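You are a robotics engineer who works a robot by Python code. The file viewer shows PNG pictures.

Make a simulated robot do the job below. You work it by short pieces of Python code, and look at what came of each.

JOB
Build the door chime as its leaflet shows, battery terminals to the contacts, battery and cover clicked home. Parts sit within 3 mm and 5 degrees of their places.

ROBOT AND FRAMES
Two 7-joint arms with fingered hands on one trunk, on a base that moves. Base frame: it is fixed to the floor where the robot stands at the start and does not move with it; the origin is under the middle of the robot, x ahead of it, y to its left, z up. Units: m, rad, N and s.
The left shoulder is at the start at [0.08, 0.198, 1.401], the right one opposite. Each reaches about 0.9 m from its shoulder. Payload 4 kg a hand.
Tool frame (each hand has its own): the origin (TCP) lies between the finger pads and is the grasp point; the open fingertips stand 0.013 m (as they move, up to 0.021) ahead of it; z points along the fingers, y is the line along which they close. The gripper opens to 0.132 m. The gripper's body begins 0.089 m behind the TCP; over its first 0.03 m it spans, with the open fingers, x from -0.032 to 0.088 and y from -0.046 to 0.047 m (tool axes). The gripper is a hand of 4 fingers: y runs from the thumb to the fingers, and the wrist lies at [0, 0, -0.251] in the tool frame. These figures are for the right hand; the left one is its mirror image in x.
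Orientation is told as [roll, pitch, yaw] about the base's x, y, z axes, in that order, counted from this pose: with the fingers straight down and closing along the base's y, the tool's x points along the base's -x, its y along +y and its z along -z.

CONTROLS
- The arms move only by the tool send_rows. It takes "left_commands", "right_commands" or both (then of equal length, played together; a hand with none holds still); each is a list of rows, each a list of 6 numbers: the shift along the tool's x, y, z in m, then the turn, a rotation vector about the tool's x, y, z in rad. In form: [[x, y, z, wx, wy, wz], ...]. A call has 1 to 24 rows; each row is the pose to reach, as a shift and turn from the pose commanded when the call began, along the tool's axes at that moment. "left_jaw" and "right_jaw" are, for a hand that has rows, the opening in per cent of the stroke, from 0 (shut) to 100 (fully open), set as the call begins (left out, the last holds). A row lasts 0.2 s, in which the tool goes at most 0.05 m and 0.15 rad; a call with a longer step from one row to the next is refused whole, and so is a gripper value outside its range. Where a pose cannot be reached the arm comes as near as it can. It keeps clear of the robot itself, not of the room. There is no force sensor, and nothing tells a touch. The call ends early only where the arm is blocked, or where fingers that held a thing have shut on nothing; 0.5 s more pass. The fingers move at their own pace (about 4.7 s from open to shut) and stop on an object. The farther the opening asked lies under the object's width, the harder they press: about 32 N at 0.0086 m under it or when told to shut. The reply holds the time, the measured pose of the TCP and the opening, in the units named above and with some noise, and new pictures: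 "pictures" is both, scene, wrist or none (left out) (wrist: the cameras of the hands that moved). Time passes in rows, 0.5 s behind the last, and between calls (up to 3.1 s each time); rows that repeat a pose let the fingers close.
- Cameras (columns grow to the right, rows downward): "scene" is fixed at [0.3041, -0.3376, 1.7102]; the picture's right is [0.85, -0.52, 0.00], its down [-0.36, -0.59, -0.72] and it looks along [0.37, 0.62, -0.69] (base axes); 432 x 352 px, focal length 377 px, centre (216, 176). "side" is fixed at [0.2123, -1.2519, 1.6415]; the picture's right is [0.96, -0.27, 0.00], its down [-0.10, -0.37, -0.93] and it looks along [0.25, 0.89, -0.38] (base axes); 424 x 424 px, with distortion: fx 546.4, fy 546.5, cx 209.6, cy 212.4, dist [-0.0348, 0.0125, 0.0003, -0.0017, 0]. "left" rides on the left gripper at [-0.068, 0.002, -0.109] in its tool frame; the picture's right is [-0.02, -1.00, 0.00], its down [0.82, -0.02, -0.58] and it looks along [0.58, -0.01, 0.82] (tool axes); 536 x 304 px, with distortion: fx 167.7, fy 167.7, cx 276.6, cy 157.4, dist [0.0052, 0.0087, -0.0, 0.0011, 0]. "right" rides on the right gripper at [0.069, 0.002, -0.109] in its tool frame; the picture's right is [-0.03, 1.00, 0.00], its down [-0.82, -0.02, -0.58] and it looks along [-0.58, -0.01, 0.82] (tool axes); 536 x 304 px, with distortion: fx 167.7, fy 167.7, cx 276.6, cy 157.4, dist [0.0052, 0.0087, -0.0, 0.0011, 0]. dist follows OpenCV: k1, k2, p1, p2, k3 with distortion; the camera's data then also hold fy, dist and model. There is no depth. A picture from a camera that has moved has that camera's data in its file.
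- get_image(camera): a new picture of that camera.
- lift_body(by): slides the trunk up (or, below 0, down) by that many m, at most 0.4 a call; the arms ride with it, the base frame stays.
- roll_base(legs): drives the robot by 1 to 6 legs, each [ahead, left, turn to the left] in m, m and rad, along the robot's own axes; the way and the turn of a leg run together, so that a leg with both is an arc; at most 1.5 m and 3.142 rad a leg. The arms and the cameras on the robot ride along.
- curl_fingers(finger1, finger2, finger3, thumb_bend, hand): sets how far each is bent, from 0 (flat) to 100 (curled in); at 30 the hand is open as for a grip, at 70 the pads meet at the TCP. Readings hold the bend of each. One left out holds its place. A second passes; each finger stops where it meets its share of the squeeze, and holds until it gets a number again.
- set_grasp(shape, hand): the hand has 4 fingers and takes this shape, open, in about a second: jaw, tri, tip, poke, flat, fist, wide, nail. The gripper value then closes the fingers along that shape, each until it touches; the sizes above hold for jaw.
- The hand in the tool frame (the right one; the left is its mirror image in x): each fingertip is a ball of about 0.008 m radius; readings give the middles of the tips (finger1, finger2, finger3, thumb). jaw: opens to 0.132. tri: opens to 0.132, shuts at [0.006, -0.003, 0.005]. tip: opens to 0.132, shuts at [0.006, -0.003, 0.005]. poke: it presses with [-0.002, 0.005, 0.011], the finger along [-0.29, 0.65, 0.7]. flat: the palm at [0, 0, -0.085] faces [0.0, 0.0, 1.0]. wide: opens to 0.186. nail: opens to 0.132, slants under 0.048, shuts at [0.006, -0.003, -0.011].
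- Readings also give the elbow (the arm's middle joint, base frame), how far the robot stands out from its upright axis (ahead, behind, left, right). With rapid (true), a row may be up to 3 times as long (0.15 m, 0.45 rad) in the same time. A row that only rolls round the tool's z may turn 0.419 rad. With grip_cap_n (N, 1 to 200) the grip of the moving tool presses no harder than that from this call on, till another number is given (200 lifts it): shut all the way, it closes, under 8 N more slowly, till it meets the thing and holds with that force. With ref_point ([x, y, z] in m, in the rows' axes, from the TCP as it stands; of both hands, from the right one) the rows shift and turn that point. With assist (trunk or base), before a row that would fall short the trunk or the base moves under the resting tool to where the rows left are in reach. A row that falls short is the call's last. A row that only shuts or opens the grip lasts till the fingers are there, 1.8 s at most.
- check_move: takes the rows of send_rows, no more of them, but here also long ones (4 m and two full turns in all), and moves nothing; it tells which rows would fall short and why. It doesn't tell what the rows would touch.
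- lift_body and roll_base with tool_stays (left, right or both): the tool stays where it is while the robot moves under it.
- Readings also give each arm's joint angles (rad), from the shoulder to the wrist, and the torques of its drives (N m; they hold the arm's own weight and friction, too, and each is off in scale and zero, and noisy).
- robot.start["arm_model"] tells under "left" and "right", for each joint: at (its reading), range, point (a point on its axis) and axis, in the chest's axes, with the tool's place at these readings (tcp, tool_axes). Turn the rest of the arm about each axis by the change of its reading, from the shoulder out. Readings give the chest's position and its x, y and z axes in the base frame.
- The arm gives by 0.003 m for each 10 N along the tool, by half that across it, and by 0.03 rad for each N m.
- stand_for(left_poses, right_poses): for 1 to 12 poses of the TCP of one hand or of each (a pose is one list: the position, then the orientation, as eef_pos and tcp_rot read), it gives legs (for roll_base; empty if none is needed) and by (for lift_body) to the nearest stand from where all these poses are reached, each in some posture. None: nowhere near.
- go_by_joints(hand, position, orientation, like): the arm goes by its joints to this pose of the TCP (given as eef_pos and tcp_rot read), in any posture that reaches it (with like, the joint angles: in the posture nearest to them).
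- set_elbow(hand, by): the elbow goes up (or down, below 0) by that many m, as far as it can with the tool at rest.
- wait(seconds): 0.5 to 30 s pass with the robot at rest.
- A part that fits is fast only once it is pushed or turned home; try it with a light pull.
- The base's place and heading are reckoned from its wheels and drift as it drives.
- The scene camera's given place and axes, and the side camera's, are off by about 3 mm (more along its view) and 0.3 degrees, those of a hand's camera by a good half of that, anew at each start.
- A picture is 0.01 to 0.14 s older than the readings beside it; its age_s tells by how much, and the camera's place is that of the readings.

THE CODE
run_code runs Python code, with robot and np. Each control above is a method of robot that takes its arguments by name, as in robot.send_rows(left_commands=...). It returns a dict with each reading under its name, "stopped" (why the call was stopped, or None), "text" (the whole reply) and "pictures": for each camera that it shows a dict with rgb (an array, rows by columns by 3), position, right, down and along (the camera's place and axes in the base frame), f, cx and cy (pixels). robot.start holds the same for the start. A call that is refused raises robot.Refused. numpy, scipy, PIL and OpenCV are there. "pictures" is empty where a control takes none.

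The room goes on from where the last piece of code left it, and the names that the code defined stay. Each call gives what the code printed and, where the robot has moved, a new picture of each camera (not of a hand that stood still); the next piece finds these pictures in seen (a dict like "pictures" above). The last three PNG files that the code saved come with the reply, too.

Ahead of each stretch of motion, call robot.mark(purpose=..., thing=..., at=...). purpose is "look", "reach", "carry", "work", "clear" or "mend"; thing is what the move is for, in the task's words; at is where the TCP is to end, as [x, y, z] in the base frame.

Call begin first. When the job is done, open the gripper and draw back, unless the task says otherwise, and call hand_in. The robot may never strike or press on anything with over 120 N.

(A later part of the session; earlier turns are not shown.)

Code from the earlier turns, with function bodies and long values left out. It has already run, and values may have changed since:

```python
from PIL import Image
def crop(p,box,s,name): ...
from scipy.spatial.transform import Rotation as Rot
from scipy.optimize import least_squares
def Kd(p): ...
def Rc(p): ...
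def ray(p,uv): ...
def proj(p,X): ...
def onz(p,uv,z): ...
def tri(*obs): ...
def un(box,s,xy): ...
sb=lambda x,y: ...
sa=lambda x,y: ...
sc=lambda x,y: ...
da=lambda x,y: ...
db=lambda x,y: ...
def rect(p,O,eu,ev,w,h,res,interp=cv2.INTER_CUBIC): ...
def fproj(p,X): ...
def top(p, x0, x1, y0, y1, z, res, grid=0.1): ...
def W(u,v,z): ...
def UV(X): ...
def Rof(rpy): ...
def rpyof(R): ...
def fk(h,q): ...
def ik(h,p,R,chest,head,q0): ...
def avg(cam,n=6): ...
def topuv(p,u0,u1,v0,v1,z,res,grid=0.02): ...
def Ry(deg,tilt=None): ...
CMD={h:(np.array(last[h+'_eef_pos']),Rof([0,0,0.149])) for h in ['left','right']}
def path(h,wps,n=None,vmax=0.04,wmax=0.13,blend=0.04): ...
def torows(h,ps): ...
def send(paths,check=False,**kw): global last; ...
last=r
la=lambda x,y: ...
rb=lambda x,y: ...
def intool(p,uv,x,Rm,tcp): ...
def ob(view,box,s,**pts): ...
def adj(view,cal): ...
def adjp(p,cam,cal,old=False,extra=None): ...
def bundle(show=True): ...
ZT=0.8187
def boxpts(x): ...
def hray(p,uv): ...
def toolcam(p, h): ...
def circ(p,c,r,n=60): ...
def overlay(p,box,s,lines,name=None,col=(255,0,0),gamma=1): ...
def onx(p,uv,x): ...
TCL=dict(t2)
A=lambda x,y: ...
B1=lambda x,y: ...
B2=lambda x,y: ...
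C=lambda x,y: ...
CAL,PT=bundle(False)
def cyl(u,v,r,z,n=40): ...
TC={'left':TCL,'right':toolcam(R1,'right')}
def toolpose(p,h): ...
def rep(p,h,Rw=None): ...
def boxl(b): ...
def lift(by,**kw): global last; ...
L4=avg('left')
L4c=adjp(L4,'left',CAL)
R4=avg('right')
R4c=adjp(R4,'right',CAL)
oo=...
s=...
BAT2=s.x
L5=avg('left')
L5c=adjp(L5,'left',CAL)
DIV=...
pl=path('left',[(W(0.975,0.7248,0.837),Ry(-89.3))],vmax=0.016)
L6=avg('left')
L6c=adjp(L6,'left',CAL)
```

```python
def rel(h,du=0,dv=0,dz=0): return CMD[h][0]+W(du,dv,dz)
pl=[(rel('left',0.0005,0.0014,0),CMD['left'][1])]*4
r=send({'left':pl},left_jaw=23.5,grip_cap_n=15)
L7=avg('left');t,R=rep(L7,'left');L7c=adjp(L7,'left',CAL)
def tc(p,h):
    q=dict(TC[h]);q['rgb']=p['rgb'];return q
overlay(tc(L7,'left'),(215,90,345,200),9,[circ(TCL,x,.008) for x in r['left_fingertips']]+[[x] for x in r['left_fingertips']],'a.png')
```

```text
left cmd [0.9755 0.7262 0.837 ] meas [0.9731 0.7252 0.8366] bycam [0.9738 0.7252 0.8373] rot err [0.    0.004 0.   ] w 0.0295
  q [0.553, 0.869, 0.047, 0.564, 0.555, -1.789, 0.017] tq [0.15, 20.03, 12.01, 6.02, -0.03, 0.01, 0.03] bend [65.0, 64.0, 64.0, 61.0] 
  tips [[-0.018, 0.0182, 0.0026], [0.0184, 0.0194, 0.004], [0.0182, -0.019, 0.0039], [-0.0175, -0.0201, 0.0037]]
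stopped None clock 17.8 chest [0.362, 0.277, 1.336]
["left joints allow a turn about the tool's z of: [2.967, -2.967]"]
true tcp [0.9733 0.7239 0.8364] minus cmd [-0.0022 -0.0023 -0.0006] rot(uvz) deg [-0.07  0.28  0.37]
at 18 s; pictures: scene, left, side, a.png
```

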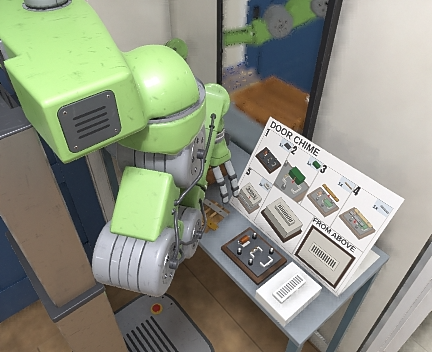

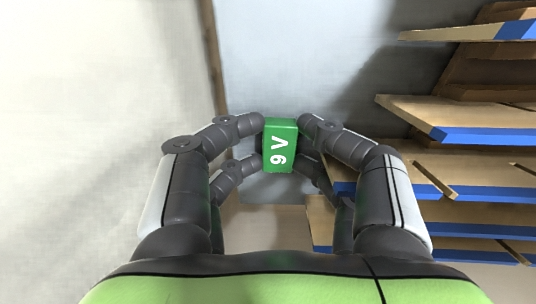

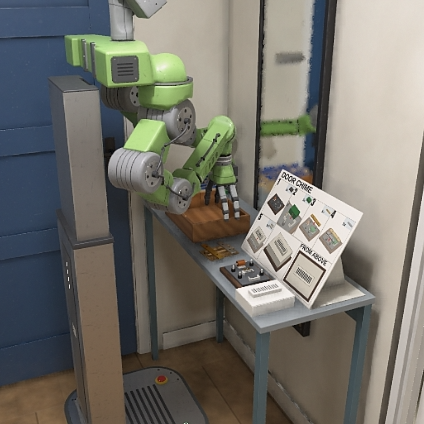

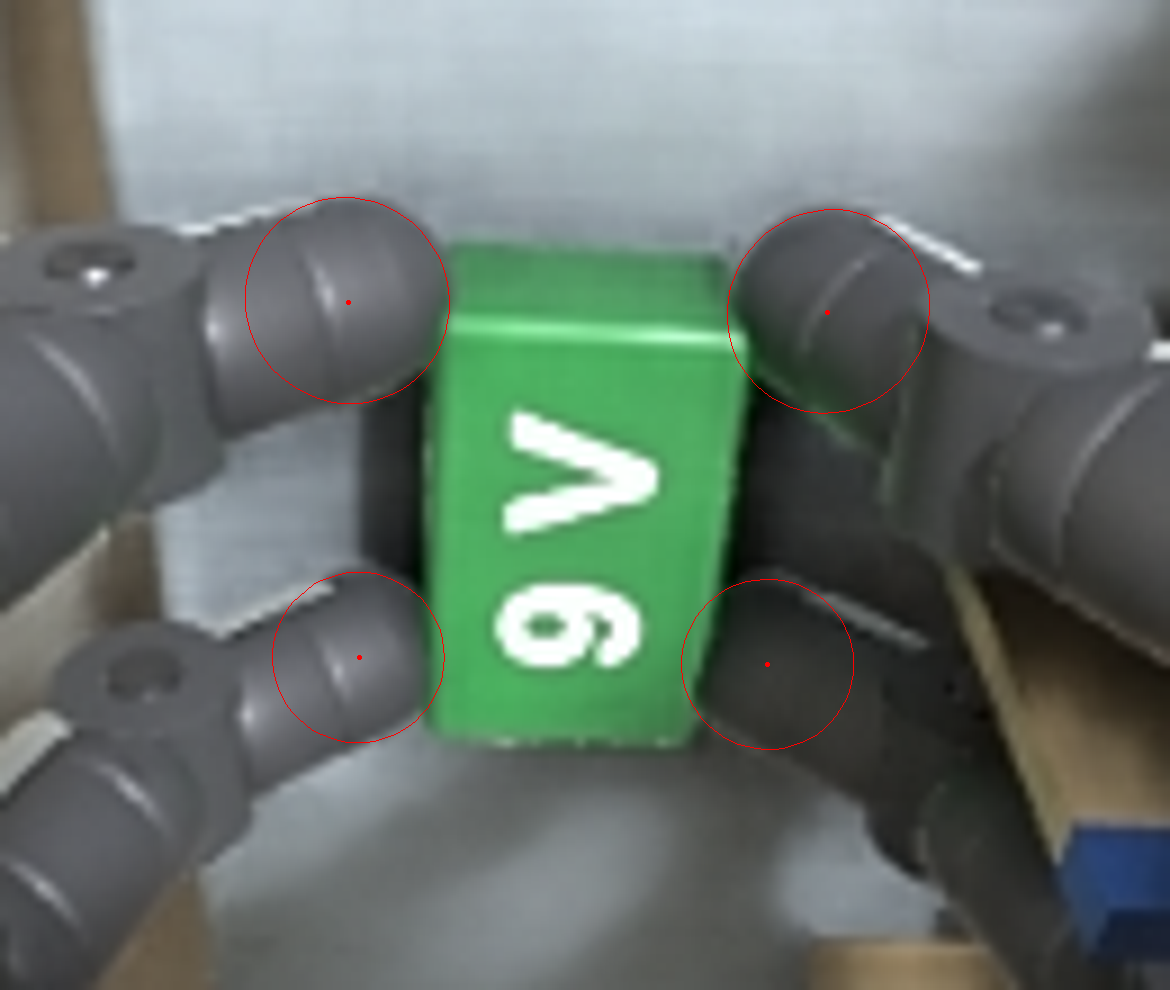

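```python
def tbox(x,l,w,h):
    R=Rot.from_rotvec(x[3:6]).as_matrix()
    return {n1+n2+n3:x[:3]+R@np.array([s1*l/2,s2*w/2,s3*h/2]) for n1,s1 in [('F',1),('N',-1)] for n2,s2 in [('O',1),('I',-1)] for n3,s3 in [('t',-1),('b',1)]}
for k,xy in dict(NOt=(437,322),NIt=(752,335),FOt=(425,740),FIt=(697,748)).items():
    print(k,onz(TCL,un((215,90),9,xy),0.0008))
for k,xy in dict(NOb=(450,241),NIb=(728,249)).items():
    print(k,onz(TCL,un((215,90),9,xy),0.0177))
r=send({'left':[CMD['left']]},left_jaw=0)
L8=avg('left');t,R=rep(L8,'left')
overlay(tc(L8,'left'),(215,90,345,200),9,[circ(TCL,x,.008) for x in r['left_fingertips']]+[[x] for x in r['left_fingertips']],'a.png')
```

```text
NOt [-0.0173  0.0111  0.0008]
NIt [-0.0168 -0.0138  0.0008]
FOt [0.0257 0.0132 0.0008]
FIt [ 0.0261 -0.0128  0.0008]
NOb [-0.0173  0.011   0.0177]
NIb [-0.0171 -0.0134  0.0177]
left cmd [0.9755 0.7262 0.837 ] meas [0.9732 0.7252 0.8366] bycam [0.9739 0.7249 0.8371] rot err [-0.002  0.004  0.   ] w 0.0254
  q [0.553, 0.869, 0.047, 0.564, 0.555, -1.789, 0.017] tq [0.17, 20.03, 12.08, 6.16, -0.01, -0.05, 0.03] bend [65.0, 64.0, 64.0, 62.0] 
  tips [[-0.0187, 0.0172, 0.0042], [0.0175, 0.0185, 0.0055], [0.0178, -0.0178, 0.005], [-0.0192, -0.0193, 0.0038]]
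stopped None clock 18.9 chest [0.3621, 0.2771, 1.336]
["left joints allow a turn about the tool's z of: [2.967, -2.967]"]
true tcp [0.9734 0.7239 0.8364] minus cmd [-0.0021 -0.0023 -0.0006] rot(uvz) deg [-0.08  0.27  0.37]
at 19 s; pictures: scene, left, side, a.png
```

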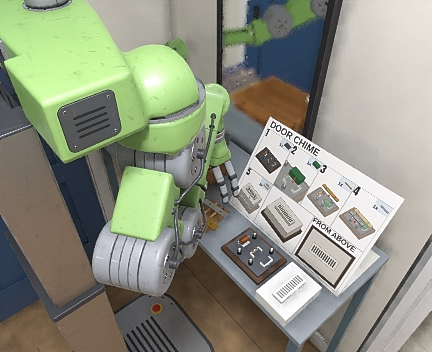

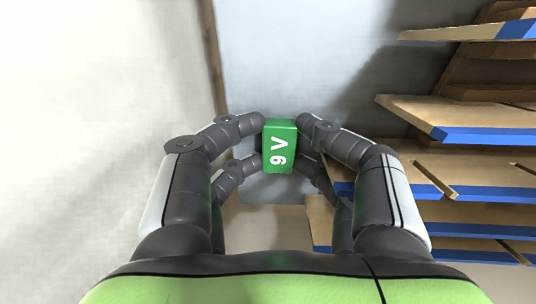

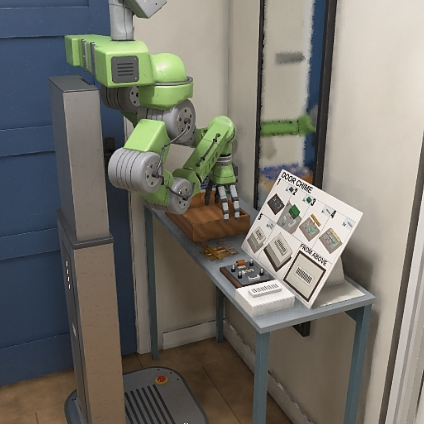

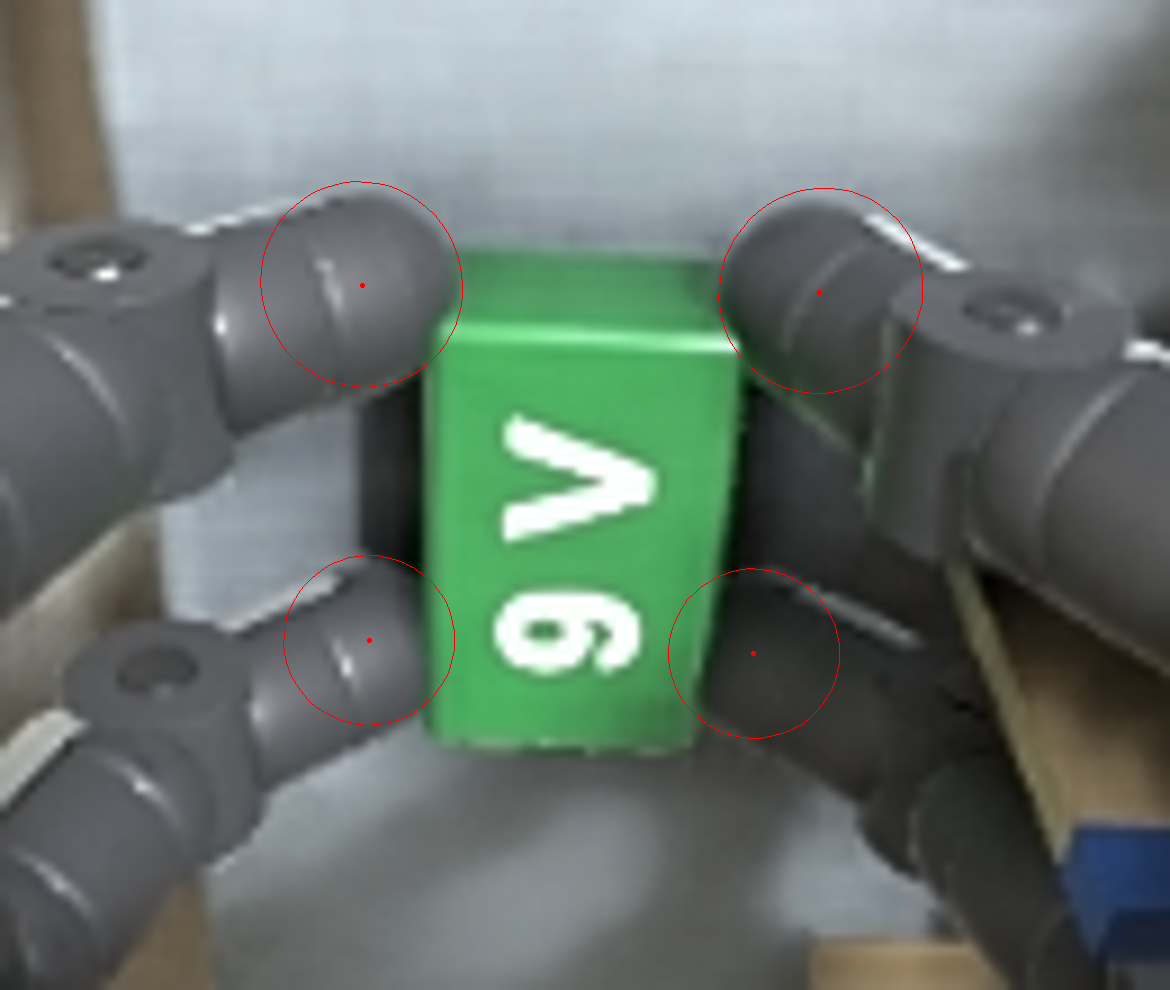

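```python
robot.mark(purpose='mend',thing='battery',at=list(W(0.9735,0.723,0.836)))
Rk=CMD['left'][1]
r=send({'left':[(rel('left',0,-0.0035,0.0005),Rk),(rel('left',0,-0.0068,0),Rk)]})
p=avg('left',2);rep(p,'left')
r=send({'left':[CMD['left'],(rel('left',0,0.003,-0.0003),Rk),(rel('left',0,0.006,-0.0005),Rk)]},left_jaw=28)
L9=avg('left');t,R=rep(L9,'left')
b=tbox(np.array([0,0,t[2]-ZT-.0085,0,0,0]),.043,.026,.017)
overlay(tc(L9,'left'),(215,90,345,200),9,boxl(b)+[[x] for x in r['left_fingertips']],'a.png')
```

```text
left cmd [0.9755 0.7194 0.837 ] meas [0.9737 0.7167 0.8375] bycam [0.9741 0.7188 0.8374] rot err [0.    0.004 0.   ] w 0.0254
  q [0.543, 0.833, 0.073, 0.593, 0.567, -1.815, 0.04] tq [-0.03, 20.22, 11.72, 5.89, -0.03, 0.07, 0.04] bend [65.0, 64.0, 64.0, 62.0] 
  tips [[-0.0187, 0.0172, 0.0042], [0.0175, 0.0185, 0.0055], [0.0178, -0.0178, 0.005], [-0.0192, -0.0193, 0.0038]]
stopped None clock 19.8 chest [0.362, 0.2769, 1.336]
["left joints allow a turn about the tool's z of: [2.967, -2.967]"]
true tcp [0.9736 0.7179 0.8367] minus cmd [-0.0019 -0.0015 -0.0003] rot(uvz) deg [0.06 0.34 0.26]
left cmd [0.9755 0.7254 0.8365] meas [0.9745 0.7238 0.837 ] bycam [0.975  0.7239 0.8367] rot err [-0.002  0.004  0.   ] w 0.0378
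  q [0.55, 0.88, 0.038, 0.552, 0.55, -1.777, 0.014] tq [0.16, 19.03, 12.37, 6.14, 0.02, -0.1, 0.09] bend [59.0, 59.0, 59.0, 58.0] 
  tips [[-0.0182, 0.0262, 0.0049], [0.0178, 0.0257, 0.0053], [0.0185, -0.0258, 0.0046], [-0.0191, -0.0259, 0.0054]]
stopped None clock 21.6 chest [0.3621, 0.2771, 1.336]
["left joints allow a turn about the tool's z of: [2.967, -2.967]"]
true tcp [0.9745 0.7228 0.836 ] minus cmd [-0.001  -0.0026 -0.0005] rot(uvz) deg [-0.09  0.32  0.29]
at 22 s; pictures: scene, left, side, a.png
```

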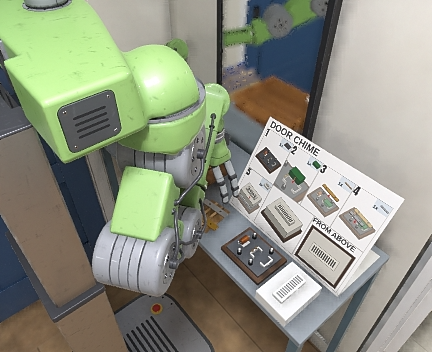

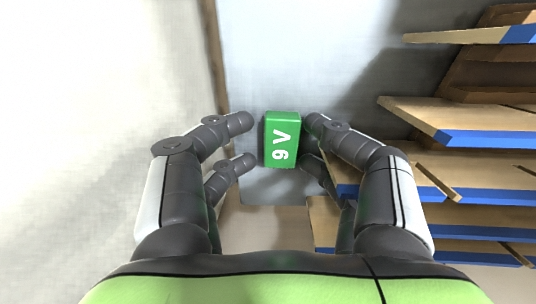

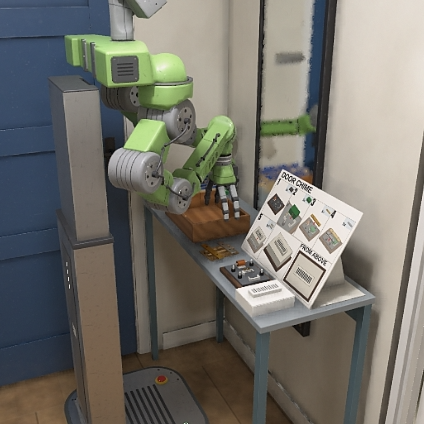

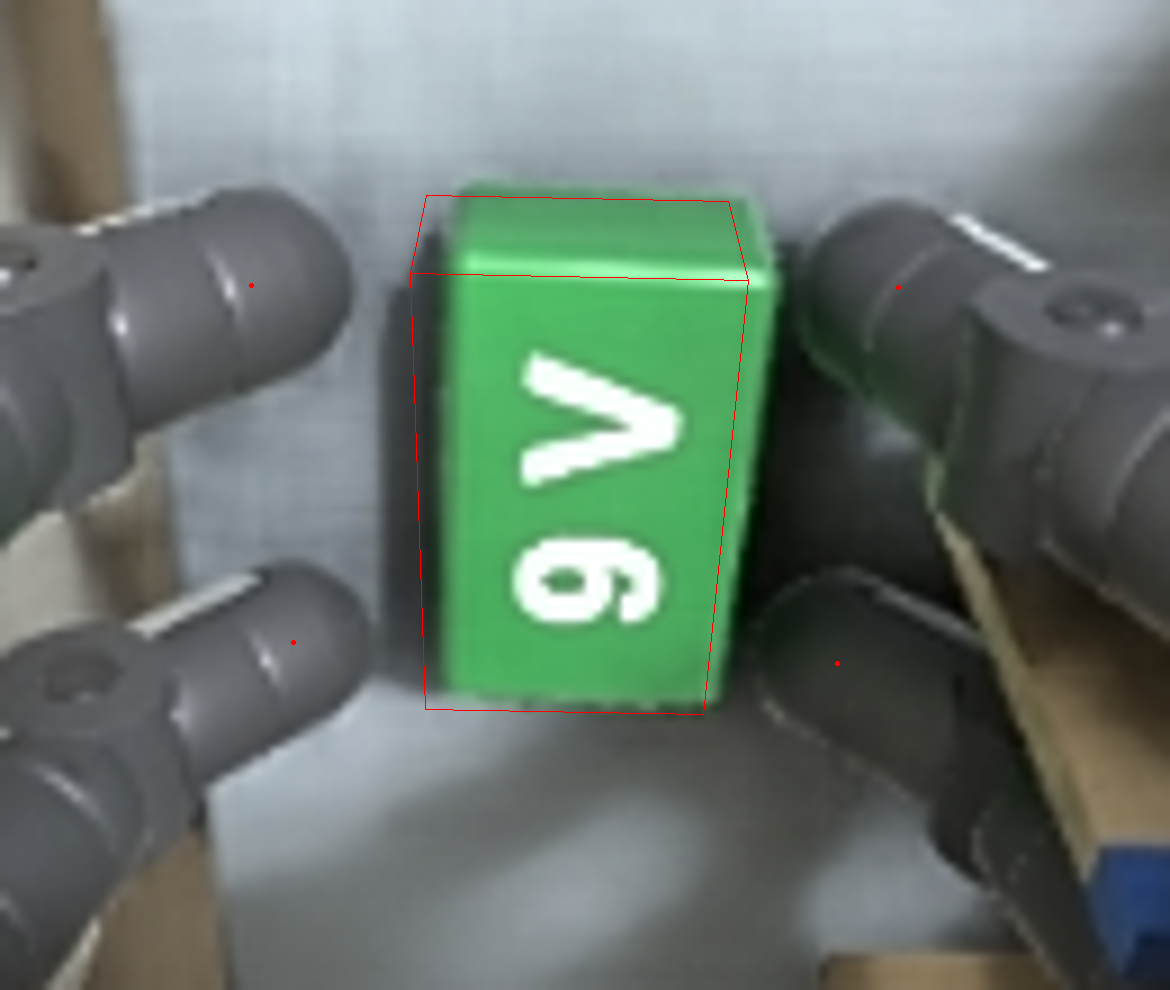

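```python
robot.mark(purpose='reach',thing='battery',at=list(W(0.9735,0.723,0.836)))
r=send({'left':[CMD['left']]},left_jaw=0)
robot.mark(purpose='carry',thing='battery',at=list(W(0.72,-0.011,0.863)))
if 0.02<r['left_gripper_width']<0.029:
    r=send({'left':path('left',[(rel('left',0,-0.002,0.02),None),(rel('left',-0.002,-0.002,0.085),None)],vmax=0.02,blend=0.01)})
L10=avg('left');t,R=rep(L10,'left')
b=tbox(np.array([0,0,.009,0,0,0]),.043,.026,.017)
overlay(tc(L10,'left'),(215,90,345,200),9,boxl(b)+[[x] for x in r['left_fingertips']],'a.png')
pl=path('left',[(W(0.93,0.66,0.945),None),(W(0.745,0.33,0.94),Ry(-90.3)),(W(0.722,0.03,0.92),None),(W(0.722,-0.011,0.905),None)],n=22,blend=0.05)
pr=path('right',[(W(0.735,0.02,0.975),None),(W(0.69,-0.29,0.975),Ry(0))],n=22,blend=0.08)
send({'left':pl,'right':pr},check=True)
```

```text
left cmd [0.9755 0.7254 0.8365] meas [0.9743 0.7236 0.8366] bycam [0.9749 0.7237 0.8363] rot err [-0.002  0.004  0.   ] w 0.0237
  q [0.55, 0.878, 0.04, 0.553, 0.55, -1.777, 0.014] tq [-0.04, 19.21, 12.38, 6.44, 0.0, -0.1, 0.05] bend [64.0, 64.0, 64.0, 63.0] 
  tips [[-0.018, 0.0181, 0.0041], [0.018, 0.0178, 0.0053], [0.0181, -0.0188, 0.0044], [-0.0181, -0.0187, 0.0053]]
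stopped None clock 22.9 chest [0.3622, 0.2771, 1.336]
["left joints allow a turn about the tool's z of: [2.967, -2.967]"]
left cmd [0.9735 0.7234 0.9215] meas [0.974  0.7224 0.9214] bycam [0.973  0.7211 0.9233] rot err [-0.     0.002  0.002] w 0.024
  q [0.55, 0.731, 0.305, 0.721, 0.768, -2.19, 0.232] tq [0.54, 18.67, 12.95, 6.34, 0.06, -0.11, 0.1] bend [64.0, 64.0, 64.0, 63.0] 
  tips [[-0.018, 0.0181, 0.0041], [0.018, 0.0178, 0.0053], [0.0181, -0.0188, 0.0044], [-0.0181, -0.0187, 0.0053]]
stopped None clock 24.8 chest [0.3617, 0.2764, 1.3338]
["left joints allow a turn about the tool's z of: [3.142, -2.793]"]
true tcp [0.9726 0.7203 0.9227] minus cmd [-0.0009 -0.0031  0.0012] rot(uvz) deg [0.07 0.21 0.27]
{'left': 22, 'right': 22} left hand would fall short: row 19 (row 19: the arm would meet the other arm; short by 0.011 m and 0.0 rad; the last pose is in reach with the trunk moved by 0.05 m; with assist the robot looks for a place from which the rows are in reach)
right hand would fall short: row 10, 11, 12, 13, 14, 15, 16, 17, 18, 19 (row 10: the arm would meet the robot's body; short by 0.023 m and 0.0 rad; another posture of the arm reaches the last pose; with assist the robot looks for a place from which the rows are in reach)
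left fingertips at the last pose, as now bent (base frame): [[0.735, 0.079, 0.9], [0.73, 0.115, 0.9], [0.693, 0.11, 0.9], [0.698, 0.074, 0.899]]
right fingertips at the last pose, as now bent (base frame): [[0.696, -0.114, 0.972], [0.732, -0.109, 0.971], [0.754, -0.255, 0.972], [0.718, -0.261, 0.972]]
at 25 s; pictures: scene, left, side, a.png
```

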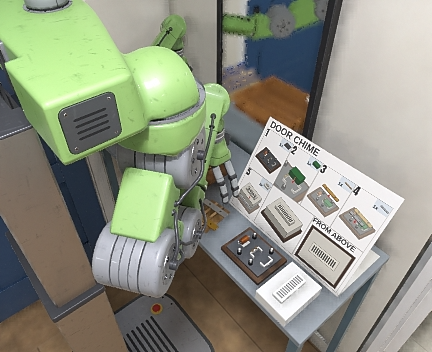

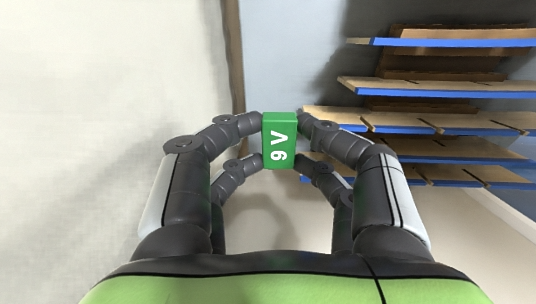

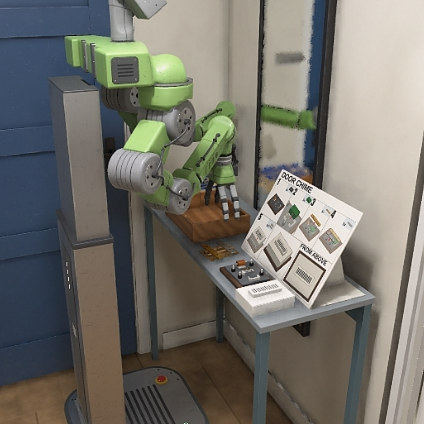

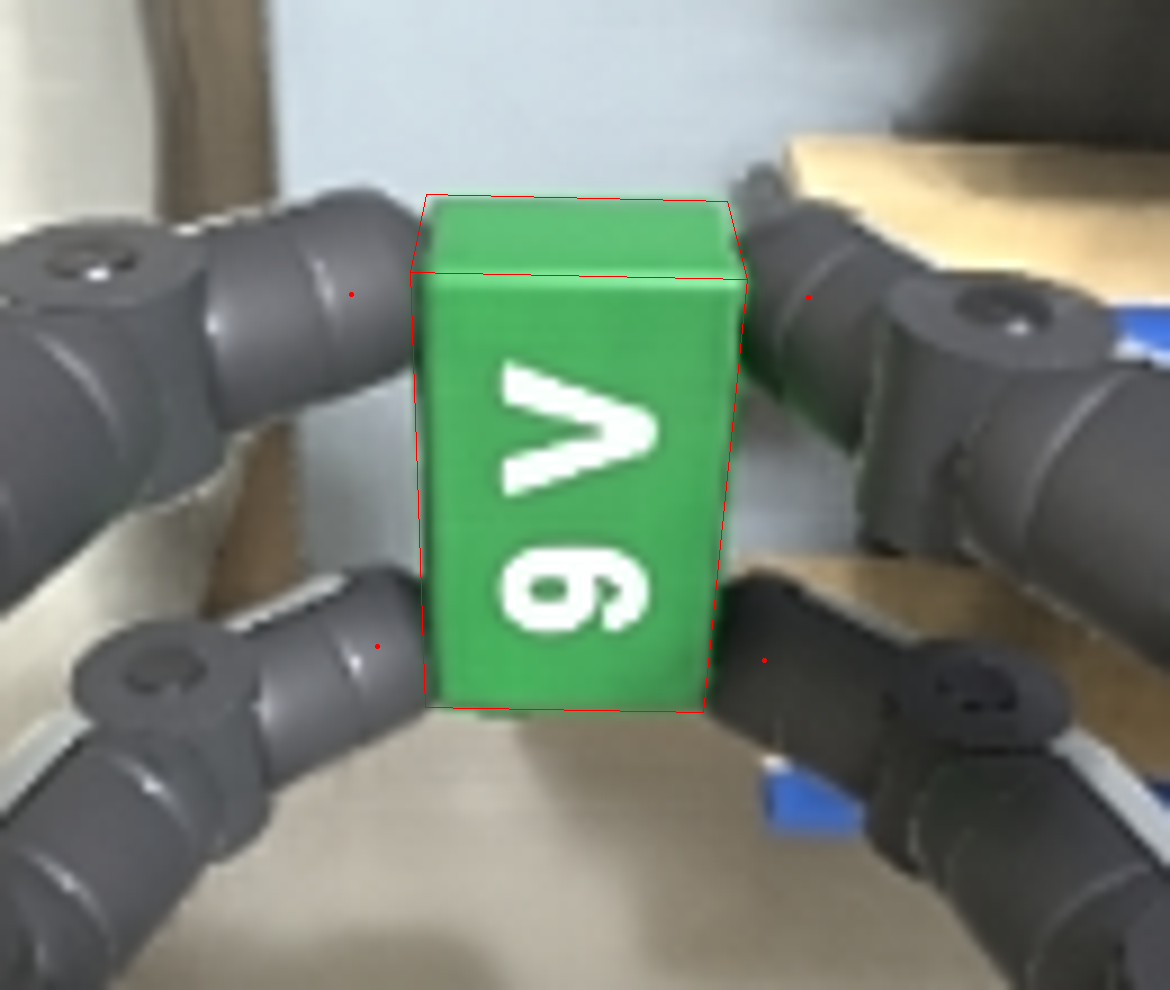

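```python
for a,b in [((0.79,0.04,0.985),(0.76,-0.29,0.975)),((0.80,0.04,0.985),(0.72,-0.31,0.975)),((0.78,0.0,0.96),(0.72,-0.29,0.94))]:
    pr=path('right',[(W(*a),None),(W(a[0]-0.01,-0.15,a[2]),None),(W(*b),Ry(0))],n=18,blend=0.08);pr=pr+[pr[-1]]*4
    print(a,b);send({'left':pl,'right':pr},check=True)
print(max(np.linalg.norm(pl[i+1][0]-pl[i][0]) for i in range(21)))
```

```text
(0.79, 0.04, 0.985) (0.76, -0.29, 0.975)
{'left': 22, 'right': 22} left hand would fall short: row 19 (row 19: the arm would meet the other arm; short by 0.007 m and 0.0 rad; the last pose is in reach with the trunk moved by 0.05 m; with assist the robot looks for a place from which the rows are in reach)
right hand would fall short: row 9, 10, 11, 12, 13, 14, 15, 16, 17, 18, 19 (row 9: the arm would meet the robot's body; short by 0.028 m and 0.0 rad; another posture of the arm reaches the last pose; with assist the robot looks for a place from which the rows are in reach)
left fingertips at the last pose, as now bent (base frame): [[0.735, 0.079, 0.9], [0.73, 0.115, 0.9], [0.693, 0.11, 0.9], [0.698, 0.074, 0.899]]
right fingertips at the last pose, as now bent (base frame): [[0.766, -0.104, 0.971], [0.801, -0.098, 0.971], [0.823, -0.245, 0.971], [0.788, -0.25, 0.972]]
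(0.8, 0.04, 0.985) (0.72, -0.31, 0.975)
{'left': 22, 'right': 22} left hand would fall short: row 19 (row 19: the arm would meet the other arm; short by 0.006 m and 0.0 rad; the last pose is in reach with the trunk moved by 0.05 m; with assist the robot looks for a place from which the rows are in reach)
right hand would fall short: row 8, 9, 10, 11, 12, 13, 14, 15, 16, 17, 18, 19 (row 8: the arm would meet the robot's body; short by 0.007 m and 0.0 rad; another posture of the arm reaches the last pose; with assist the robot looks for a place from which the rows are in reach)
left fingertips at the last pose, as now bent (base frame): [[0.735, 0.079, 0.9], [0.73, 0.115, 0.9], [0.693, 0.11, 0.9], [0.698, 0.074, 0.899]]
right fingertips at the last pose, as now bent (base frame): [[0.729, -0.13, 0.972], [0.765, -0.124, 0.971], [0.787, -0.271, 0.972], [0.751, -0.276, 0.972]]
(0.78, 0.0, 0.96) (0.72, -0.29, 0.94)
{'left': 22, 'right': 22} left hand would fall short: row 19 (row 19: the arm would meet the other arm; short by 0.01 m and 0.0 rad; the last pose is in reach with the trunk moved by 0.05 m; with assist the robot looks for a place from which the rows are in reach)
right hand would fall short: row 8, 9, 10, 11, 12, 13, 14, 15, 16, 17, 18, 19 (row 8: the arm would meet the robot's body; short by 0.007 m and 0.0 rad; another posture of the arm reaches the last pose; with assist the robot looks for a place from which the rows are in reach)
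left fingertips at the last pose, as now bent (base frame): [[0.735, 0.079, 0.9], [0.73, 0.115, 0.9], [0.693, 0.11, 0.9], [0.698, 0.074, 0.899]]
right fingertips at the last pose, as now bent (base frame): [[0.726, -0.11, 0.936], [0.762, -0.104, 0.936], [0.784, -0.251, 0.937], [0.748, -0.256, 0.937]]
0.03979966260016749
at 25 s; pictures: scene, side
```

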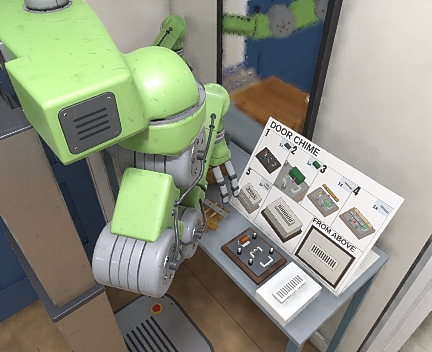

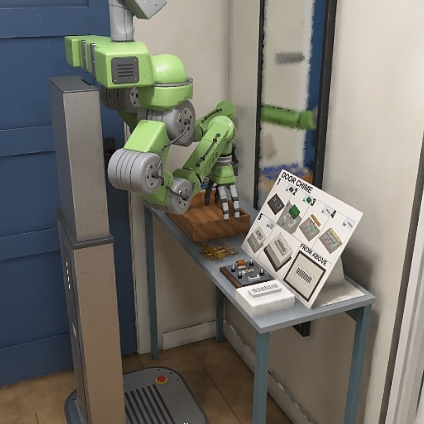

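```python
print(last['right_joint angles'])
def chk(paths):
    a={h+'_commands':torows(h,ps) for h,ps in paths.items()}
    return '\n'.join(l for l in robot.check_move(**a)['text'].split('\n') if 'fingertips' not in l)
for a,b,y in [((0.79,0.04,0.985),(0.76,-0.29,0.975),0),((0.76,0.06,0.92),(0.72,-0.29,0.92),0),((0.77,0.06,0.96),(0.72,-0.29,0.95),90),((0.77,0.06,0.96),(0.72,-0.29,0.95),-60),((0.74,0.06,0.96),(0.70,-0.29,0.95),45)]:
    pr=path('right',[(W(*a),Ry(y/2)),(W(a[0]-0.01,-0.15,a[2]),Ry(y*.8)),(W(*b),Ry(y))],n=18,blend=0.08)
    print(a,b,y,chk({'right':pr}))
    q=np.array(last['right_joint angles'])
    for i,(p,R) in enumerate(pr):
        q,e,pts=ik('right',p,R,np.array(last['chest position']),0.15,q)
        if i%4==1: print('   ',i+1,q.round(2),round(e,4),UV(pts[2]).round(2),UV(pts[3]).round(2))
```

```text
[-0.621, -0.932, 1.648, 1.347, 1.834, 2.873, 0.885]
(0.79, 0.04, 0.985) (0.76, -0.29, 0.975) 0 right hand would fall short: row 9, 10, 11, 12, 13, 14, 15, 16, 17, 18 (row 9: the arm would meet the robot's body; short by 0.028 m and 0.0 rad; another posture of the arm reaches the last pose; with assist the robot looks for a place from which the rows are in reach)
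    2 [-0.5  -0.95  1.64  1.36  1.86  2.84  0.79] 0.0001 [ 0.36 -0.04  1.24] [0.48 0.02 1.13]
    6 [-0.08 -0.88  1.64  1.29  1.9   2.8   0.41] 0.0 [0.35 0.01 1.23] [0.49 0.02 1.13]
    10 [ 0.3  -0.78  1.64  1.18  1.93  2.77  0.06] 0.0 [0.36 0.06 1.21] [0.51 0.01 1.13]
    14 [ 0.64 -0.56  1.6   0.96  2.02  2.67 -0.19] 0.0 [0.41 0.07 1.19] [ 0.54 -0.02  1.14]
    18 [ 0.84 -0.27  1.46  0.77  2.1   2.58 -0.31] 0.0 [0.45 0.05 1.17] [ 0.56 -0.07  1.14]
(0.76, 0.06, 0.92) (0.72, -0.29, 0.92) 0 right hand would fall short: row 9 (row 9: the arm would meet the robot's body; short by 0.03 m and 0.0 rad; another posture of the arm reaches the last pose; with assist the robot looks for a place from which the rows are in reach)
    2 [-0.51 -0.93  1.56  1.41  1.9   2.8   0.85] 0.0 [ 0.36 -0.04  1.23] [0.47 0.02 1.12]
    6 [-0.1  -0.89  1.38  1.47  2.1   2.58  0.63] 0.0 [0.35 0.01 1.23] [0.46 0.02 1.1 ]
    10 [ 0.33 -0.86  1.42  1.36  2.17  2.48  0.28] 0.0 [0.36 0.06 1.22] [0.47 0.02 1.1 ]
    14 [ 0.69 -0.67  1.45  1.11  2.21  2.43 -0.05] 0.0 [0.4  0.09 1.2 ] [ 0.51 -0.    1.11]
    18 [ 0.91 -0.41  1.39  0.88  2.25  2.38 -0.24] 0.0 [0.44 0.07 1.18] [ 0.53 -0.05  1.12]
(0.77, 0.06, 0.96) (0.72, -0.29, 0.95) 90 right hand would fall short: row 10, 11, 12, 13, 14, 15, 16, 17, 18 (row 10: the arm would meet the robot's body; short by 0.023 m and 0.052 rad; another posture of the arm reaches the last pose; with assist the robot looks for a place from which the rows are in reach)
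    2 [-0.54 -0.96  1.64  1.36  1.91  2.8   0.74] 0.0 [ 0.36 -0.05  1.24] [0.47 0.02 1.13]
    6 [-0.23 -0.98  1.64  1.32  2.06  2.62  0.11] 0.0 [ 0.34 -0.01  1.24] [0.47 0.02 1.13]
    10 [ 0.19 -0.95  1.64  1.27  2.11  2.56 -0.65] 0.0 [0.34 0.05 1.24] [0.47 0.02 1.13]
    14 [ 0.64 -0.74  1.64  1.04  2.15  2.51 -1.39] 0.0 [0.39 0.09 1.21] [ 0.51 -0.    1.13]
    18 [ 0.91 -0.46  1.58  0.75  2.23  2.4  -1.82] 0.0 [0.43 0.08 1.18] [ 0.53 -0.05  1.14]
(0.77, 0.06, 0.96) (0.72, -0.29, 0.95) -60 right hand would fall short: row 9, 10, 11, 12, 13, 14, 15, 16, 17, 18 (row 9: the arm would meet the robot's body; short by 0.027 m and 0.035 rad; another posture of the arm reaches the last pose; with assist the robot looks for a place from which the rows are in reach)
    2 [-0.51 -0.94  1.6   1.39  1.87  2.83  0.93] 0.0 [ 0.36 -0.04  1.23] [0.47 0.02 1.12]
    6 [-0.11 -0.87  1.48  1.43  1.91  2.79  0.98] 0.0 [0.35 0.01 1.23] [0.47 0.02 1.11]
    10 [ 0.31 -0.82  1.5   1.35  1.97  2.73  0.81] 0.0 [0.36 0.06 1.22] [0.49 0.02 1.11]
    14 [ 0.68 -0.62  1.47  1.15  2.02  2.67  0.68] 0.0 [0.4  0.08 1.2 ] [ 0.52 -0.01  1.11]
    18 [ 0.91 -0.37  1.35  0.98  2.08  2.6   0.64] 0.0 [0.44 0.07 1.18] [ 0.54 -0.06  1.11]
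(0.74, 0.06, 0.96) (0.7, -0.29, 0.95) 45 right hand would fall short: row 8, 9, 10, 11, 12, 13, 14, 15, 16, 17, 18 (row 8: the arm would meet the robot's body; short by 0.013 m and 0.017 rad; another posture of the arm reaches the last pose; with assist the robot looks for a place from which the rows are in reach)
    2 [-0.51 -0.98  1.62  1.41  1.91  2.79  0.75] 0.0 [ 0.36 -0.05  1.24] [0.47 0.02 1.13]
    6 [-0.07 -1.12  1.63  1.45  2.1   2.57  0.19] 0.0 [0.33 0.01 1.26] [0.44 0.02 1.13]
    10 [ 0.38 -1.05  1.64  1.36  2.11  2.56 -0.38] 0.0 [0.34 0.08 1.25] [0.46 0.03 1.13]
    14 [ 0.74 -0.8   1.64  1.1   2.14  2.52 -0.85] 0.0 [0.39 0.1  1.22] [0.5  0.   1.13]
    18 [ 0.95 -0.51  1.57  0.84  2.2   2.44 -1.11] 0.0 [0.43 0.09 1.19] [ 0.53 -0.05  1.14]
at 25 s; pictures: scene, side
```

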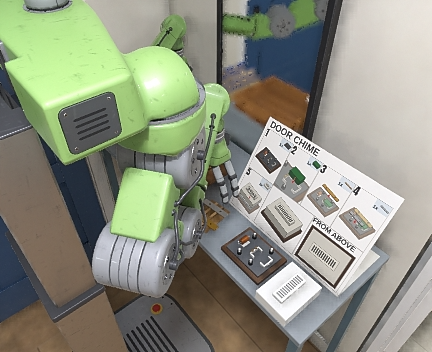

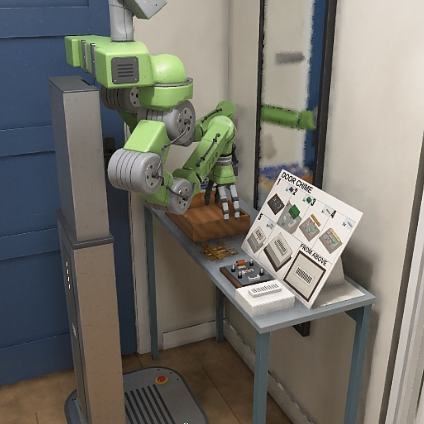

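```python
import re
def short(t): return ' | '.join(re.sub(r'; (the last pose|another|with assist|no ).*','',l) for l in t.split('\n'))
for wp in [[(0.775,0.08,0.915),(0.775,-0.15,0.915),(0.60,-0.36,0.97)],
           [(0.78,0.10,0.92),(0.785,-0.18,0.92),(0.62,-0.38,0.98)],
           [(0.74,0.10,0.91),(0.74,-0.12,0.91),(0.60,-0.36,0.97)],
           [(0.79,0.12,0.93),(0.80,-0.18,0.93),(0.62,-0.38,0.98)],
           [(0.82,0.12,0.99),(0.84,-0.15,1.0),(0.64,-0.40,1.0)]]:
    pr=path('right',[(W(*w),Ry(0)) for w in wp],n=22,blend=0.06)
    print(wp,short(chk({'right':pr})))
```

```text
[(0.775, 0.08, 0.915), (0.775, -0.15, 0.915), (0.6, -0.36, 0.97)] right hand would fall short: row 9 (row 9: the arm would meet the robot's body; short by 0.024 m and 0.0 rad
[(0.78, 0.1, 0.92), (0.785, -0.18, 0.92), (0.62, -0.38, 0.98)] right hand would fall short: row 9 (row 9: the arm would meet the robot's body; short by 0.027 m and 0.0 rad
[(0.74, 0.1, 0.91), (0.74, -0.12, 0.91), (0.6, -0.36, 0.97)] right hand would fall short: row 9 (row 9: the arm would meet the robot's body; short by 0.022 m and 0.0 rad
[(0.79, 0.12, 0.93), (0.8, -0.18, 0.93), (0.62, -0.38, 0.98)] right hand would fall short: row 9 (row 9: the arm would meet the robot's body; short by 0.022 m and 0.0 rad
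[(0.82, 0.12, 0.99), (0.84, -0.15, 1.0), (0.64, -0.4, 1.0)] every row is in reach
at 25 s; pictures: scene, side
```

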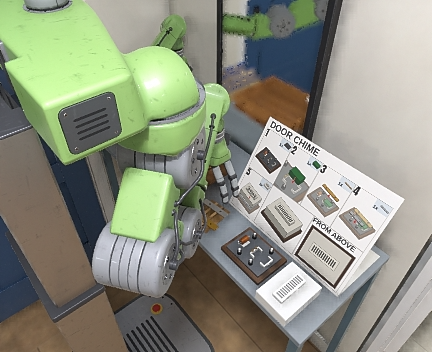

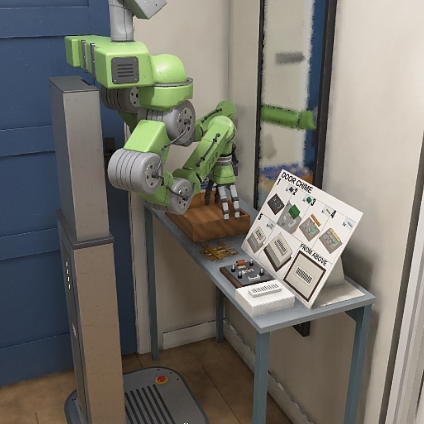

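```python
def leafclear(ps):
    m=9
    for p,R in ps:
        for c,rr in [([sx*.018,sy*.074,.005],.008) for sx in(1,-1) for sy in(1,-1)]+[([sx*.035,0,-.085],0) for sx in (1,-1)]:
            u,v,z=UV(p+R@np.array(c))
            if -0.23<v<0.23: m=min(m,((0.797+(z-.822)*.572)-u)*.868-rr)
    return m
for wp in [[(0.83,0.12,1.01),(0.845,-0.15,1.02),(0.64,-0.40,1.0)],[(0.825,0.12,1.0),(0.84,-0.15,1.01),(0.63,-0.39,1.0)]]:
    pr=path('right',[(W(*w),Ry(0)) for w in wp],n=20,blend=0.06);pr+=[pr[-1]]*2
    print(wp,leafclear(pr),max(np.linalg.norm(pr[i+1][0]-pr[i][0]) for i in range(21)),short(chk({'right':pr,'left':pl})))
    ext=[(W(.72,-.011,.862),Ry(-90)),(W(.69,.21,.835),Ry(-83)),(W(.753,.02,.855),Ry(-90)),(W(.745,.215,.835),Ry(-83)),(W(.685,.02,.855),Ry(-90)),(W(.70,-.06,.92),Ry(-135)),(W(.703,-.125,.90),Ry(-180)),(W(.703,-.125,.866),Ry(-180)),(W(.72,.018,.92),Ry(-90)),(W(.72,.018,.875),Ry(-90))]
    print(short(chk({'right':pr[1::2]+[pr[-1]]*10,'left':pl[1::2]+ext})))
```

```text
[(0.83, 0.12, 1.01), (0.845, -0.15, 1.02), (0.64, -0.4, 1.0)] 0.032990397976793304 0.0402359922151794 right hand would fall short: row 7, 8 (row 7: joint 3, 6 at its end (1 is at the shoulder); short by 0.032 m and 0.0 rad
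right hand would fall short: row 2, 3, 4 (row 2: joint 3, 6 at its end (1 is at the shoulder); short by 0.057 m and 0.0 rad
[(0.825, 0.12, 1.0), (0.84, -0.15, 1.01), (0.63, -0.39, 1.0)] 0.03234081312584607 0.03967288213371772 every row is in reach
every row is in reach
at 25 s; pictures: scene, side
```

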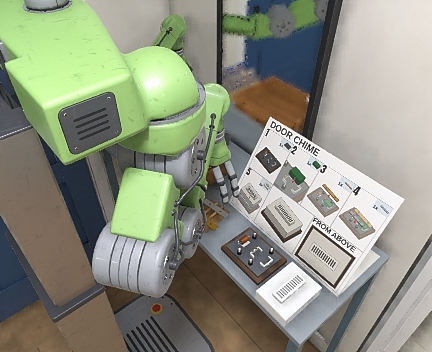

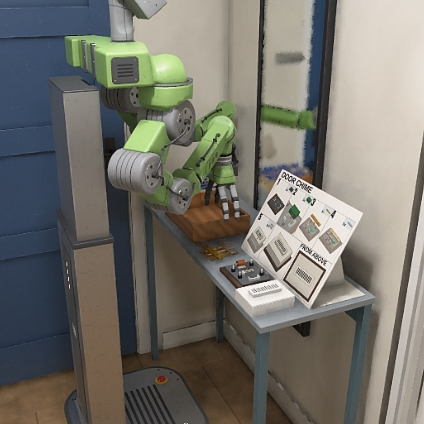

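```python
pl=path('left',[(W(0.93,0.66,0.945),None),(W(0.745,0.33,0.94),Ry(-90.3)),(W(0.722,0.10,0.925),None),(W(0.721,0.027,0.912),None)],n=22,blend=0.05)
c=chk({'right':pr,'left':pl});print(c)
if c.startswith('every'):
    robot.mark(purpose='carry',thing='battery',at=list(W(0.72,-0.012,0.863)))
    r=send({'left':pl,'right':pr})
    L11=avg('left');t,R=rep(L11,'left');L11c=adjp(L11,'left',CAL)
    HOLD=[[PT[k] for k in ['hNLe','hNL','hFL','hFLe']],[PT[k] for k in ['hNRe','hNR','hFR','hFRe']]]+[[PT['pin%d'%i]] for i in (1,2,3,4)]+[[PT[k] for k in ['plNL','plFL','plFR','plNR','plNL']]]
    overlay(L11c,(195,20,365,180),7,HOLD,'a.png')
    crop(L11,(225,35,335,135),11,'b.png')
```

```text
every row is in reach
left cmd [0.721 0.027 0.912] meas [0.7216 0.0242 0.911 ] bycam [0.7213 0.0239 0.9101] rot err [ 0.004 -0.     0.003] w 0.0238
  q [-1.014, -0.07, 1.206, 0.654, 0.806, -2.25, 1.815] tq [-0.62, 12.13, 13.09, 6.53, -0.01, -0.02, 0.06] bend [64.0, 64.0, 64.0, 63.0] 
  tips [[-0.018, 0.0181, 0.0041], [0.018, 0.0178, 0.0053], [0.0181, -0.0188, 0.0044], [-0.02, -0.018, 0.0041]]
right cmd [ 0.63 -0.39  1.  ] meas [ 0.6321 -0.3894  1.0006] bycam [ 0.6337 -0.3897  1.0013] rot err [-0.     0.001  0.001] w 0.1319
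  q [1.21, -0.169, 1.475, 0.686, 2.042, 2.641, -0.737] tq [-1.18, 13.03, 10.69, 7.55, -0.04, -0.08, 0.07] bend [30.0, 30.0, 30.0, 30.0] 
  tips [[0.0174, 0.0734, 0.0049], [-0.0173, 0.0741, 0.0053], [-0.0172, -0.0739, 0.0057], [0.0179, -0.074, 0.005]]
stopped None clock 30.4 chest [0.3617, 0.2722, 1.3374]
["left joints allow a turn about the tool's z of: [5.236, -1.222]", "right joints allow a turn about the tool's z of: [3.84, -2.443]"]
true tcp [0.7212 0.0228 0.9093] minus cmd [ 0.0002 -0.0042 -0.0027] rot(uvz) deg [ 0.17 -0.03  0.18]
at 30 s; pictures: scene, right, left, side, a.png, b.png
```

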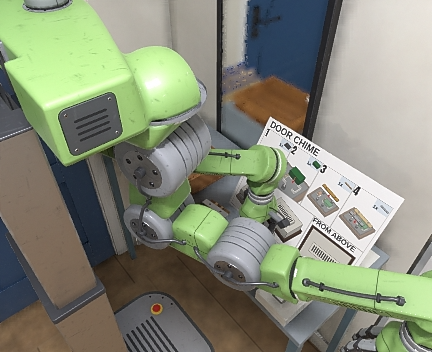

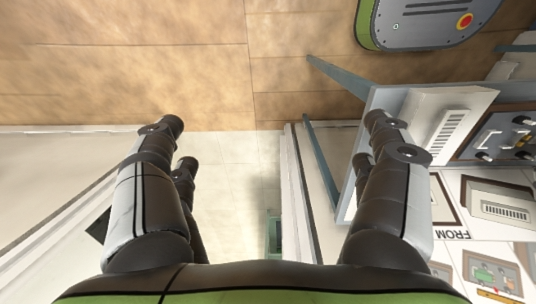

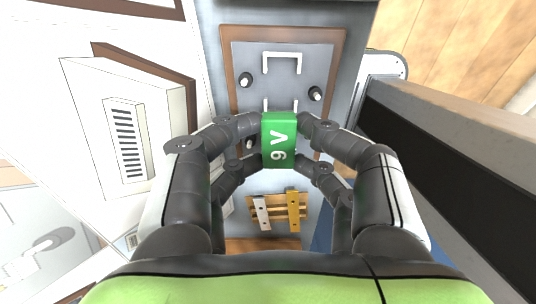

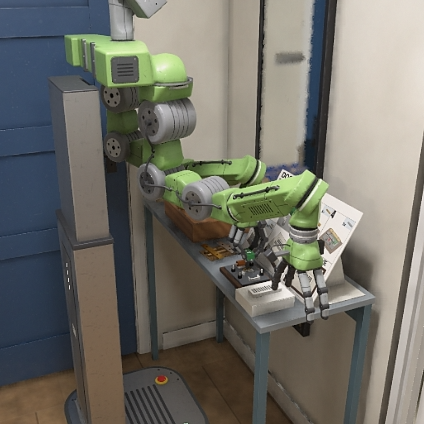

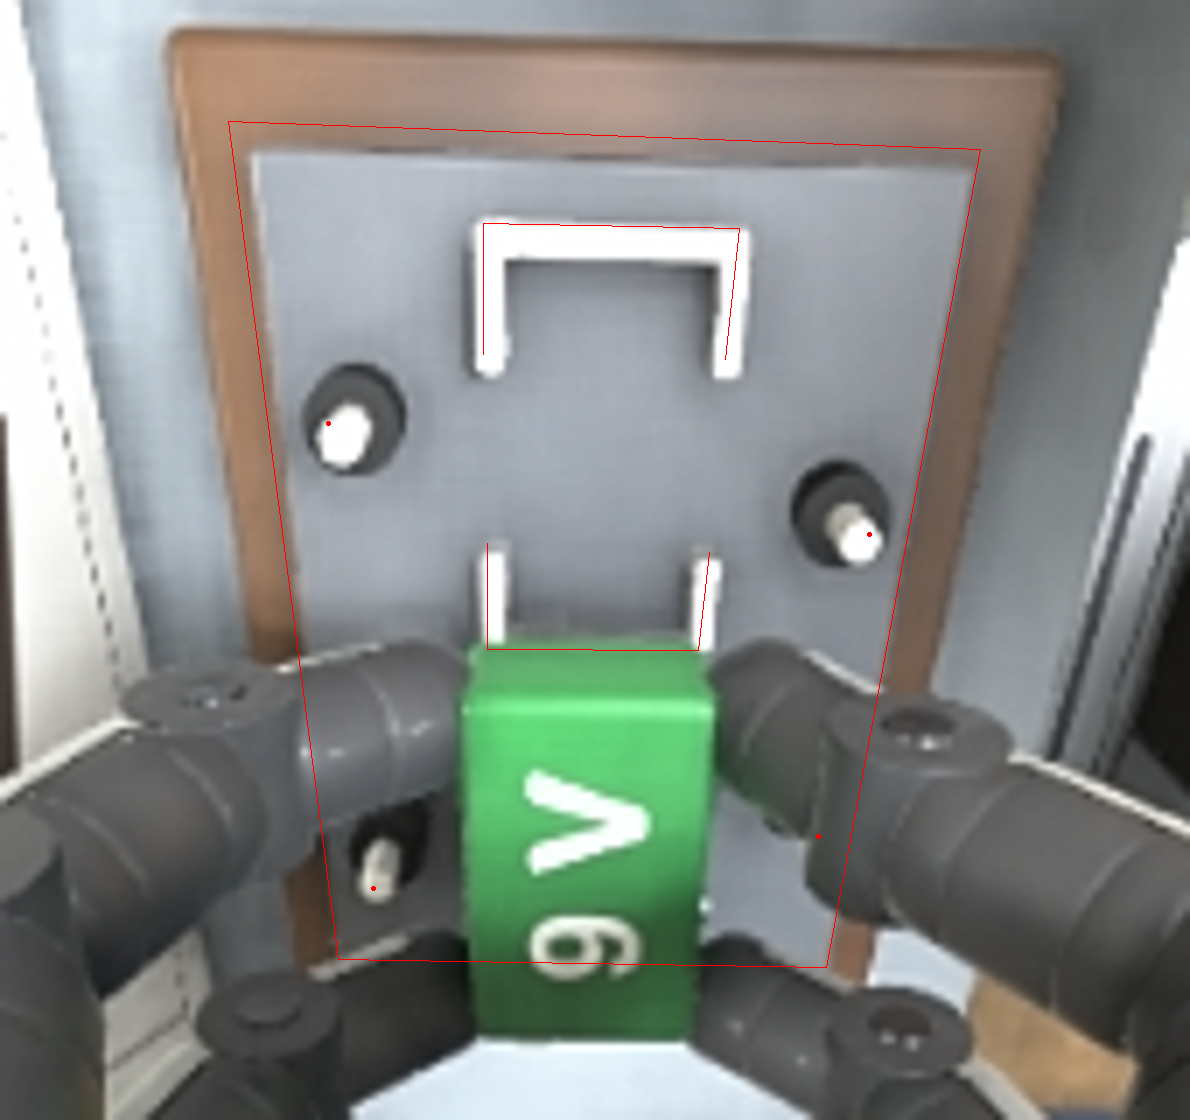

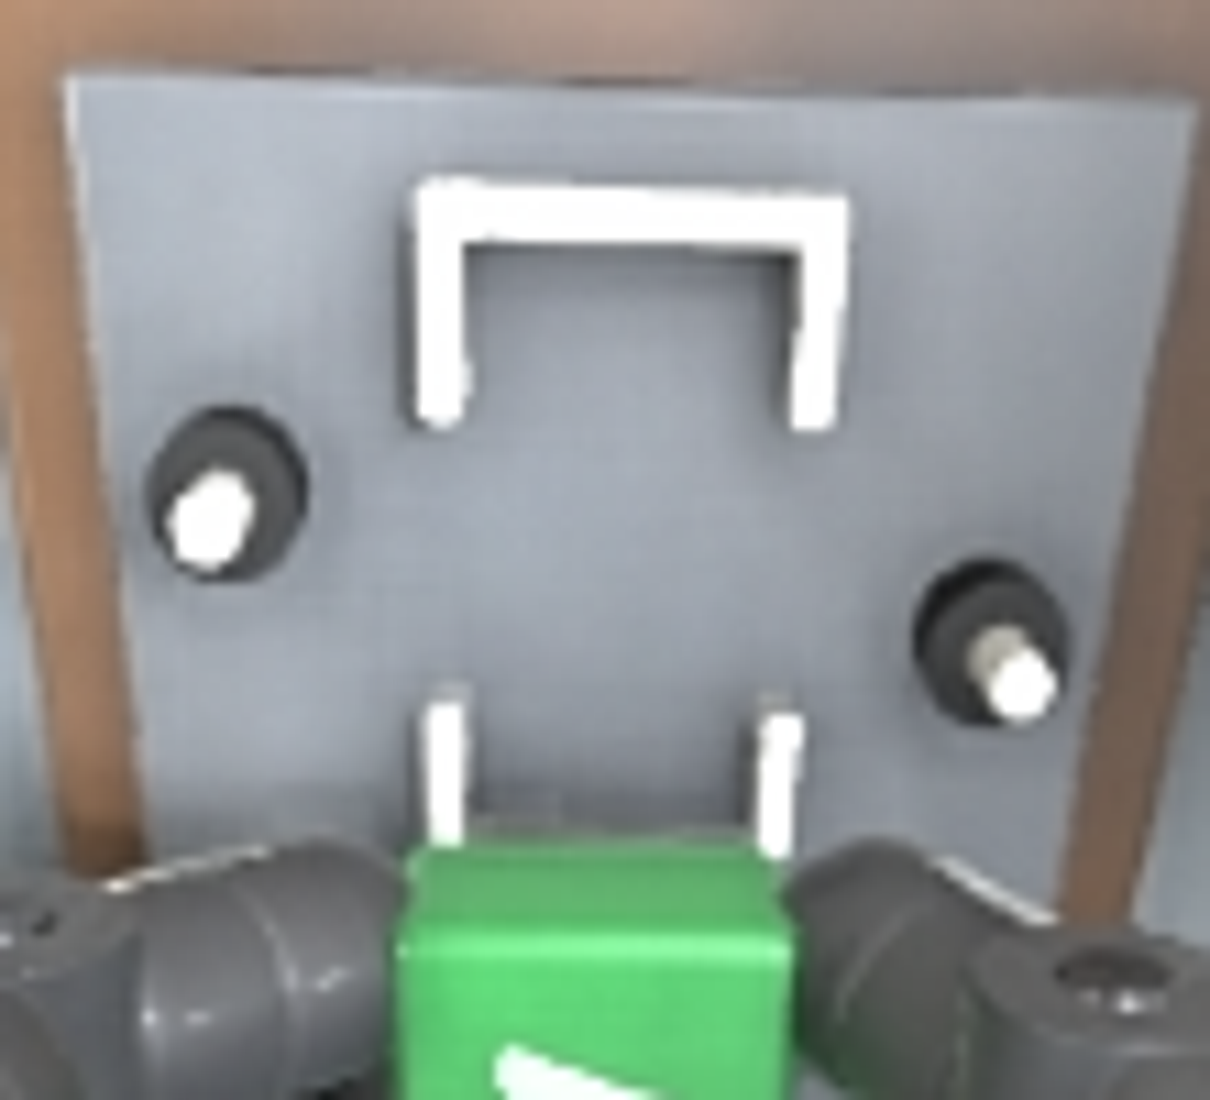

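```python
R11=avg('right');D11=avg('side')
crop(R4,(85,45,335,140),6,'a.png')
crop(R11,(396,70,536,180),9,'b.png')
a=Image.fromarray(D11['rgb'].astype(np.uint8)[235:295,215:285]).resize((70*10,600),Image.BICUBIC)
b=Image.fromarray(L11['rgb'].astype(np.uint8)[180:240,240:315]).resize((750,600),Image.BICUBIC)
Image.fromarray(np.hstack([np.array(a),np.array(b)])).save('c.png')
```

```text
at 30 s; pictures: a.png, b.png, c.png
```

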